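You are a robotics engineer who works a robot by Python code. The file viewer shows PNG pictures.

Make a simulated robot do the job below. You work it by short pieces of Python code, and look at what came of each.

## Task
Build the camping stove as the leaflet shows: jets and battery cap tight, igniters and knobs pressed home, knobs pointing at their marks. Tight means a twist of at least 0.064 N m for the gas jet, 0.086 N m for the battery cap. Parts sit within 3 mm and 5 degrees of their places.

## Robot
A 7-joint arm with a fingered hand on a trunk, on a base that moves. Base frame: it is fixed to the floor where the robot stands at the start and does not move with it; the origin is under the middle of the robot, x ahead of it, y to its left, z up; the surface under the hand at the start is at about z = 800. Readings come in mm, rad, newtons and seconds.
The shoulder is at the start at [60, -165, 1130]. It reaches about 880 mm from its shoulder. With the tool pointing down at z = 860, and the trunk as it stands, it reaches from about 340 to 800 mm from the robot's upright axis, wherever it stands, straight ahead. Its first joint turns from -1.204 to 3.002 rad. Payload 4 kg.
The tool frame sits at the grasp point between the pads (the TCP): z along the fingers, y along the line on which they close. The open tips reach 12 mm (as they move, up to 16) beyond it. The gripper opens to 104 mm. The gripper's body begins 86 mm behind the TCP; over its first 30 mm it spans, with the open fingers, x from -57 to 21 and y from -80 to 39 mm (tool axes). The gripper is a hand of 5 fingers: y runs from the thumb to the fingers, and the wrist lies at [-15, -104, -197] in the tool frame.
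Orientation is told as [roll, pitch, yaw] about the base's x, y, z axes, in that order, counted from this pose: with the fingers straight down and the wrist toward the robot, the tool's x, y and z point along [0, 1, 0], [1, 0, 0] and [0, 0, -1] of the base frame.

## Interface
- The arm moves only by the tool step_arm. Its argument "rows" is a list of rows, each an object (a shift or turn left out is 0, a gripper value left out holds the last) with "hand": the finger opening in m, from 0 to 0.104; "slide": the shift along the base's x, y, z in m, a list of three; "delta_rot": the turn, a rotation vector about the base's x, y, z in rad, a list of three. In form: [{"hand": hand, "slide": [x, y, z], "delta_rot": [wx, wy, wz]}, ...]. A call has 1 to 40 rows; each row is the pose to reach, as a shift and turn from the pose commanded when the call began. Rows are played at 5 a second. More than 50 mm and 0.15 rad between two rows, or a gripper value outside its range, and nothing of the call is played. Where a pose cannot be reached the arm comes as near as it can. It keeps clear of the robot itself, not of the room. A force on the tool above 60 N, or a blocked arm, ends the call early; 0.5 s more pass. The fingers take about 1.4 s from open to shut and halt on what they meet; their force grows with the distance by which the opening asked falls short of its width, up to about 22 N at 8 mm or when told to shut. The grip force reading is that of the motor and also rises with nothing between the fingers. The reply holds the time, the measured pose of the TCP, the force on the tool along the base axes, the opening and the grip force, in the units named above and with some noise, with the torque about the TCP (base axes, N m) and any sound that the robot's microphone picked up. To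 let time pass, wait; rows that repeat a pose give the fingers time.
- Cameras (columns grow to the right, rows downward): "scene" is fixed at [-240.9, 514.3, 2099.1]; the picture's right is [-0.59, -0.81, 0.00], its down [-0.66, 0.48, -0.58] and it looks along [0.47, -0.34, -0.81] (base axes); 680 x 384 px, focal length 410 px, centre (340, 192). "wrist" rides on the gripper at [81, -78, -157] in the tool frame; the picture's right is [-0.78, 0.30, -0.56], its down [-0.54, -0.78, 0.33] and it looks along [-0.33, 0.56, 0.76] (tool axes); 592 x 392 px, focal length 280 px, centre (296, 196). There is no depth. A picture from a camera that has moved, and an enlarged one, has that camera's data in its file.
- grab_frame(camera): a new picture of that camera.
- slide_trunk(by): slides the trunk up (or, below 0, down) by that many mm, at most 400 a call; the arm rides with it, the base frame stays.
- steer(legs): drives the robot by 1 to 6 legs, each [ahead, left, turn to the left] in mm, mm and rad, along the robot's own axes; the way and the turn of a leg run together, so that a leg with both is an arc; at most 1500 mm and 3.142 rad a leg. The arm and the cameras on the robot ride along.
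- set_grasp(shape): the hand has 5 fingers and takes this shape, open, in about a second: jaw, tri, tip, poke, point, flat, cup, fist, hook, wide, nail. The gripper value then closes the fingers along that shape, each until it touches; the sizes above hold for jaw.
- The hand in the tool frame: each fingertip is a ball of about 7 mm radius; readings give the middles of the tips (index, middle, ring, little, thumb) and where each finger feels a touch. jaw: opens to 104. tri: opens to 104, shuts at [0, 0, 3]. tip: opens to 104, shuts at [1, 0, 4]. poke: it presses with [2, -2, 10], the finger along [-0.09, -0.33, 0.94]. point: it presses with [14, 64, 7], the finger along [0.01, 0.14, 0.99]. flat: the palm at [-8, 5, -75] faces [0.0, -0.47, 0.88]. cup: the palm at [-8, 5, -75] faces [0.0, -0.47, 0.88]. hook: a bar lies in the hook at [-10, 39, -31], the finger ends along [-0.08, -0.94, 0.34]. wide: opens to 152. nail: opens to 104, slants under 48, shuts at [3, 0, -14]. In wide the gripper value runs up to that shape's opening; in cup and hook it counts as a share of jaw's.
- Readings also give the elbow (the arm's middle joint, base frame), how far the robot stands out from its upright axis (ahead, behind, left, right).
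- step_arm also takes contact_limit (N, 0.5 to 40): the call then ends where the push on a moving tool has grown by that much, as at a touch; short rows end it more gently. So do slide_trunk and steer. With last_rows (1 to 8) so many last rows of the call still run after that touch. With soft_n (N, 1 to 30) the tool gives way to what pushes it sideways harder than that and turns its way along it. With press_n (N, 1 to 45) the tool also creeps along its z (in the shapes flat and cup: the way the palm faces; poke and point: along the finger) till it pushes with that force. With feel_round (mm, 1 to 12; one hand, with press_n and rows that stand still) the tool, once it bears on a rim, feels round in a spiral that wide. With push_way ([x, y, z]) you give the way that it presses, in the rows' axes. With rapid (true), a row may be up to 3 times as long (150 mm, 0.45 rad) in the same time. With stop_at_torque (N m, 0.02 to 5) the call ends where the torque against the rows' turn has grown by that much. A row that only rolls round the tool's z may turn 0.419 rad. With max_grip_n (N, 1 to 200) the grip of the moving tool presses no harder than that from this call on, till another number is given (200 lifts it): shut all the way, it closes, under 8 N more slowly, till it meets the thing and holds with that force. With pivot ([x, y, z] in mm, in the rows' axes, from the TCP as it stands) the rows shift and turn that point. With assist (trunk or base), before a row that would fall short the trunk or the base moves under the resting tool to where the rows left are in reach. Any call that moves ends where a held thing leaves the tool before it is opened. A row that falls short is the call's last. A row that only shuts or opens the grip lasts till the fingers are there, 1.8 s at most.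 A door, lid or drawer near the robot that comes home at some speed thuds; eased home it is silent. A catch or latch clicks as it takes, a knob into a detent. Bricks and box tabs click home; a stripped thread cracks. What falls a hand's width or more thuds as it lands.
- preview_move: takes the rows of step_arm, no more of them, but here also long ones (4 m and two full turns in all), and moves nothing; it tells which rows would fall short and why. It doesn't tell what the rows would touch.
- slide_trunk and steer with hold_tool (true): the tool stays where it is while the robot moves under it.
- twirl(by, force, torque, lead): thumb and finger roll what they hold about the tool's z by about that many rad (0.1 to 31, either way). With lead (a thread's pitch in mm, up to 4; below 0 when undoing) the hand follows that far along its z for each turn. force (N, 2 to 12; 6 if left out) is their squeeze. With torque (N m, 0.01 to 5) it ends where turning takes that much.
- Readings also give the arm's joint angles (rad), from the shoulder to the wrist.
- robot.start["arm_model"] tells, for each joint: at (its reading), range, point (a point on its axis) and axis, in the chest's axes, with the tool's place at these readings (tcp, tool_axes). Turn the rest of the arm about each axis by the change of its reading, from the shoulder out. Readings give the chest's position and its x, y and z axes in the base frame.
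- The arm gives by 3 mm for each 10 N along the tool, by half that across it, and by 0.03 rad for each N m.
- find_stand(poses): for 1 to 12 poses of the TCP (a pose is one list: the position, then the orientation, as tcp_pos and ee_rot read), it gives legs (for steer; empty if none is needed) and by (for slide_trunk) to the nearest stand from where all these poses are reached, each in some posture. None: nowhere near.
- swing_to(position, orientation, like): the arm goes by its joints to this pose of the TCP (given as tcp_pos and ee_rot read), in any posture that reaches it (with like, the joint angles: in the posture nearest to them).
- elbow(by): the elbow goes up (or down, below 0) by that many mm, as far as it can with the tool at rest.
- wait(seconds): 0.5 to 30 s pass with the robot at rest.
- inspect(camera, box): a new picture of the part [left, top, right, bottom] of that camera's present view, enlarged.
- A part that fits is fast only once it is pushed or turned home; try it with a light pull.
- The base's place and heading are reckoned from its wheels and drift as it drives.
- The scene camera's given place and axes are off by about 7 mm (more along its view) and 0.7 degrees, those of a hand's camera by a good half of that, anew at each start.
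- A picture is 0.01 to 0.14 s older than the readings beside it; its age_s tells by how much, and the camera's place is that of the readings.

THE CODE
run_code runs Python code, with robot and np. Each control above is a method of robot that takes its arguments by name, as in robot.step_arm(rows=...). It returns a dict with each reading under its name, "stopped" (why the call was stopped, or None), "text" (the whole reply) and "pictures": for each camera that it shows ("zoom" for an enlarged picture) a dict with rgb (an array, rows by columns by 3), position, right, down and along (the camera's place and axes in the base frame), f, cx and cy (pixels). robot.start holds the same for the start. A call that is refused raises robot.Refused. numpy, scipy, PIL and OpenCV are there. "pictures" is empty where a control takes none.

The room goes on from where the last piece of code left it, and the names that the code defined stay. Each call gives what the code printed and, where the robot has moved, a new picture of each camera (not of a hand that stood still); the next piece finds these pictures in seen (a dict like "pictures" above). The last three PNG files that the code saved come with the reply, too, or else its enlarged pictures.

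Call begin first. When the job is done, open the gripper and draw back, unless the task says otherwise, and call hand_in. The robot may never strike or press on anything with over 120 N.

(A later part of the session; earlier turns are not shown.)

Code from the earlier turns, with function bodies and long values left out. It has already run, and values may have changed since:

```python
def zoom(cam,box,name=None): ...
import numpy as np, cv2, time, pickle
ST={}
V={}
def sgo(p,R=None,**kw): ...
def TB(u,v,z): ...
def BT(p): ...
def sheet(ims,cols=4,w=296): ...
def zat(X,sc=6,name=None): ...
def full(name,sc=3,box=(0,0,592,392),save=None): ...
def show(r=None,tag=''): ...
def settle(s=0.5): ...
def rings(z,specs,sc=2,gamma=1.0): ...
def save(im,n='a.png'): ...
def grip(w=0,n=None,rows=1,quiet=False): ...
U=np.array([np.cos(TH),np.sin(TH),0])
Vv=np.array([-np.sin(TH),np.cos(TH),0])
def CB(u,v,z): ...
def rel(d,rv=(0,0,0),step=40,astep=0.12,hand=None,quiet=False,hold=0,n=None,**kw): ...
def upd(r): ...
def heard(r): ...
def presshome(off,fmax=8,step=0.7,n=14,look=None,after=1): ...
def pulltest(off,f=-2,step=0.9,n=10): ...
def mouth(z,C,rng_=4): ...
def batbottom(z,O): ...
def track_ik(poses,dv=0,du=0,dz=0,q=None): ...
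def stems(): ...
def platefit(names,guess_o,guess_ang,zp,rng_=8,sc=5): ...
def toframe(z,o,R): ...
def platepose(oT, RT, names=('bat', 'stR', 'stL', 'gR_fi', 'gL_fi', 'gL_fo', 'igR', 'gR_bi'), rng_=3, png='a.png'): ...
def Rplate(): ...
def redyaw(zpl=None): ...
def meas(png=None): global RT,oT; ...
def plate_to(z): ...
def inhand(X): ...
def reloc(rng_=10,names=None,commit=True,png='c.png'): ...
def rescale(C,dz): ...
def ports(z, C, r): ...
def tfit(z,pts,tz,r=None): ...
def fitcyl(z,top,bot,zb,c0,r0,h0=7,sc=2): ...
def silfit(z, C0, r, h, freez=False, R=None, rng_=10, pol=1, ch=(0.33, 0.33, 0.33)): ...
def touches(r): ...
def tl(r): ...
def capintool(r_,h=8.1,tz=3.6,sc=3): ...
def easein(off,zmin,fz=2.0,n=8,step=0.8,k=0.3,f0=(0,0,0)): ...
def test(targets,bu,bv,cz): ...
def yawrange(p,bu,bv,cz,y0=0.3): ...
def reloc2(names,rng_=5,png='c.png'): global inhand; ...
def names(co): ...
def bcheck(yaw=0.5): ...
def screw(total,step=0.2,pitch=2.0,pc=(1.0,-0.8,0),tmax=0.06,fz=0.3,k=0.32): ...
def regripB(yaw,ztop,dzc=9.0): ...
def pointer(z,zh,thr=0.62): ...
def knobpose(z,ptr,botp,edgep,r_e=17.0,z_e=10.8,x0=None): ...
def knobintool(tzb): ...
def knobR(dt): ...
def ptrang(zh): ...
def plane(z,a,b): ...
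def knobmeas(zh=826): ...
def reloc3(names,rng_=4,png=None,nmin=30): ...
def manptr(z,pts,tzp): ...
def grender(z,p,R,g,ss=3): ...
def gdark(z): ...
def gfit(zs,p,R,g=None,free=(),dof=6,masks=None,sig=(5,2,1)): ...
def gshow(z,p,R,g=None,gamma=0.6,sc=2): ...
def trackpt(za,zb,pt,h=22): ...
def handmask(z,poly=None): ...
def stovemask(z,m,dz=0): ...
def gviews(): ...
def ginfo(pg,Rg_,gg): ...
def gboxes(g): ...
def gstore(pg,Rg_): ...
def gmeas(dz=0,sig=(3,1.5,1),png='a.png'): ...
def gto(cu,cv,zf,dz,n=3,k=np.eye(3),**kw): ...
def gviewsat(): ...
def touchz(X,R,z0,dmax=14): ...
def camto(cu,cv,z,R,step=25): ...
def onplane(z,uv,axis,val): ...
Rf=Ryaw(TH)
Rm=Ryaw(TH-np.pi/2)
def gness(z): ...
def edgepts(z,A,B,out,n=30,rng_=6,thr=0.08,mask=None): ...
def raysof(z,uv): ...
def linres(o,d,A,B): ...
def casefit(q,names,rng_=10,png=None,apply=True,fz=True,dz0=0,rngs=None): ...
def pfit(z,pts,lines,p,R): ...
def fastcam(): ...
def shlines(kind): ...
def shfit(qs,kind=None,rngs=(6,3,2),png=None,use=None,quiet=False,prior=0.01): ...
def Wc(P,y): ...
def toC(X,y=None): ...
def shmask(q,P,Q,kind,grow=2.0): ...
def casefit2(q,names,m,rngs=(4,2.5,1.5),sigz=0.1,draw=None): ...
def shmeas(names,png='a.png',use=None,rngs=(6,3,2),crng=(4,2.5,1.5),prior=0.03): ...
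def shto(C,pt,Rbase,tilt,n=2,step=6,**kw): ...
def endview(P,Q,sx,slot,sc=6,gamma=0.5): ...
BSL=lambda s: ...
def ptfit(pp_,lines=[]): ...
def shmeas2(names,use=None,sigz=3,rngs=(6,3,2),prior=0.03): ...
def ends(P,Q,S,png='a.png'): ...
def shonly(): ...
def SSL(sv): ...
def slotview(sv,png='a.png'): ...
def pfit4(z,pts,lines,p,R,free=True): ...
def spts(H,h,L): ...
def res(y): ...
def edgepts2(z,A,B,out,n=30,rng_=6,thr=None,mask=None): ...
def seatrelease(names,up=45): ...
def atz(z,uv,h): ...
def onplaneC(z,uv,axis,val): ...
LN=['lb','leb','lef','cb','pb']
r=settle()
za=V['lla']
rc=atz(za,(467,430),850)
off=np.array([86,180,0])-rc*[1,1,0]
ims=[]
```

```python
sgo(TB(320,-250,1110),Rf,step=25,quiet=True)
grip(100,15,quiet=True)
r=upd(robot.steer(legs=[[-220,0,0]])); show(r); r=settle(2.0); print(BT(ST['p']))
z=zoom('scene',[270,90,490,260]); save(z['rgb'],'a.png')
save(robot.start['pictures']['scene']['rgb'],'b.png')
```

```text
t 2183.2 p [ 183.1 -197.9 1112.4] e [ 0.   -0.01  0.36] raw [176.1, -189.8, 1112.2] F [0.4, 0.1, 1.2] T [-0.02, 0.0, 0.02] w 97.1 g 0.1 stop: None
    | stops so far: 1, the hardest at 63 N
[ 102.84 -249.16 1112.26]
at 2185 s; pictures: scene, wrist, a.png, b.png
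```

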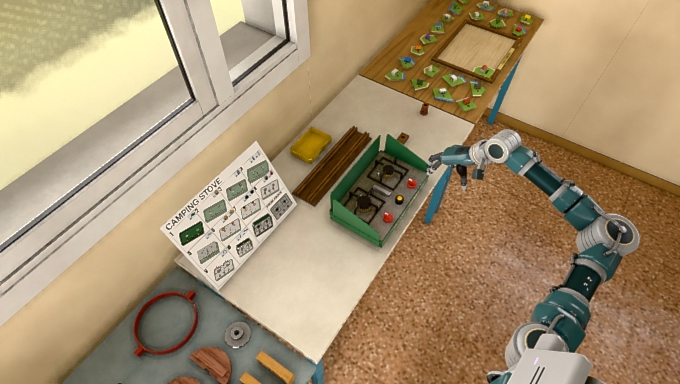

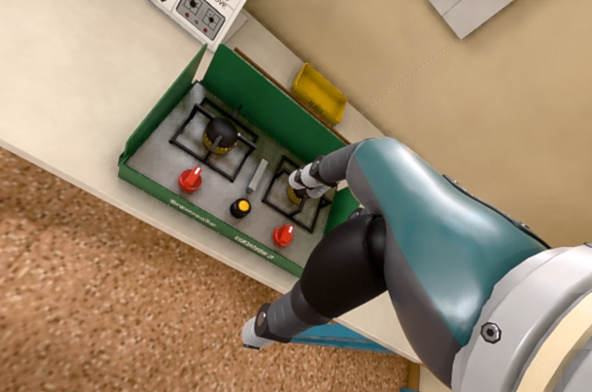

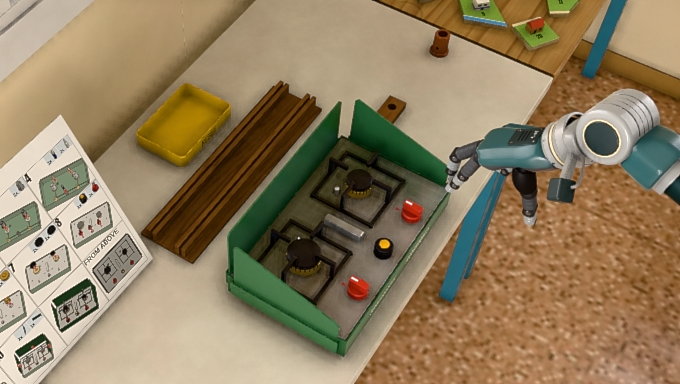

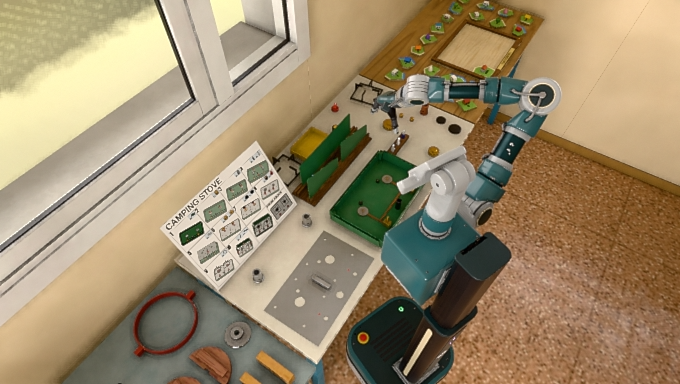

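Request:
hand_in()

```text
Handed in.
```

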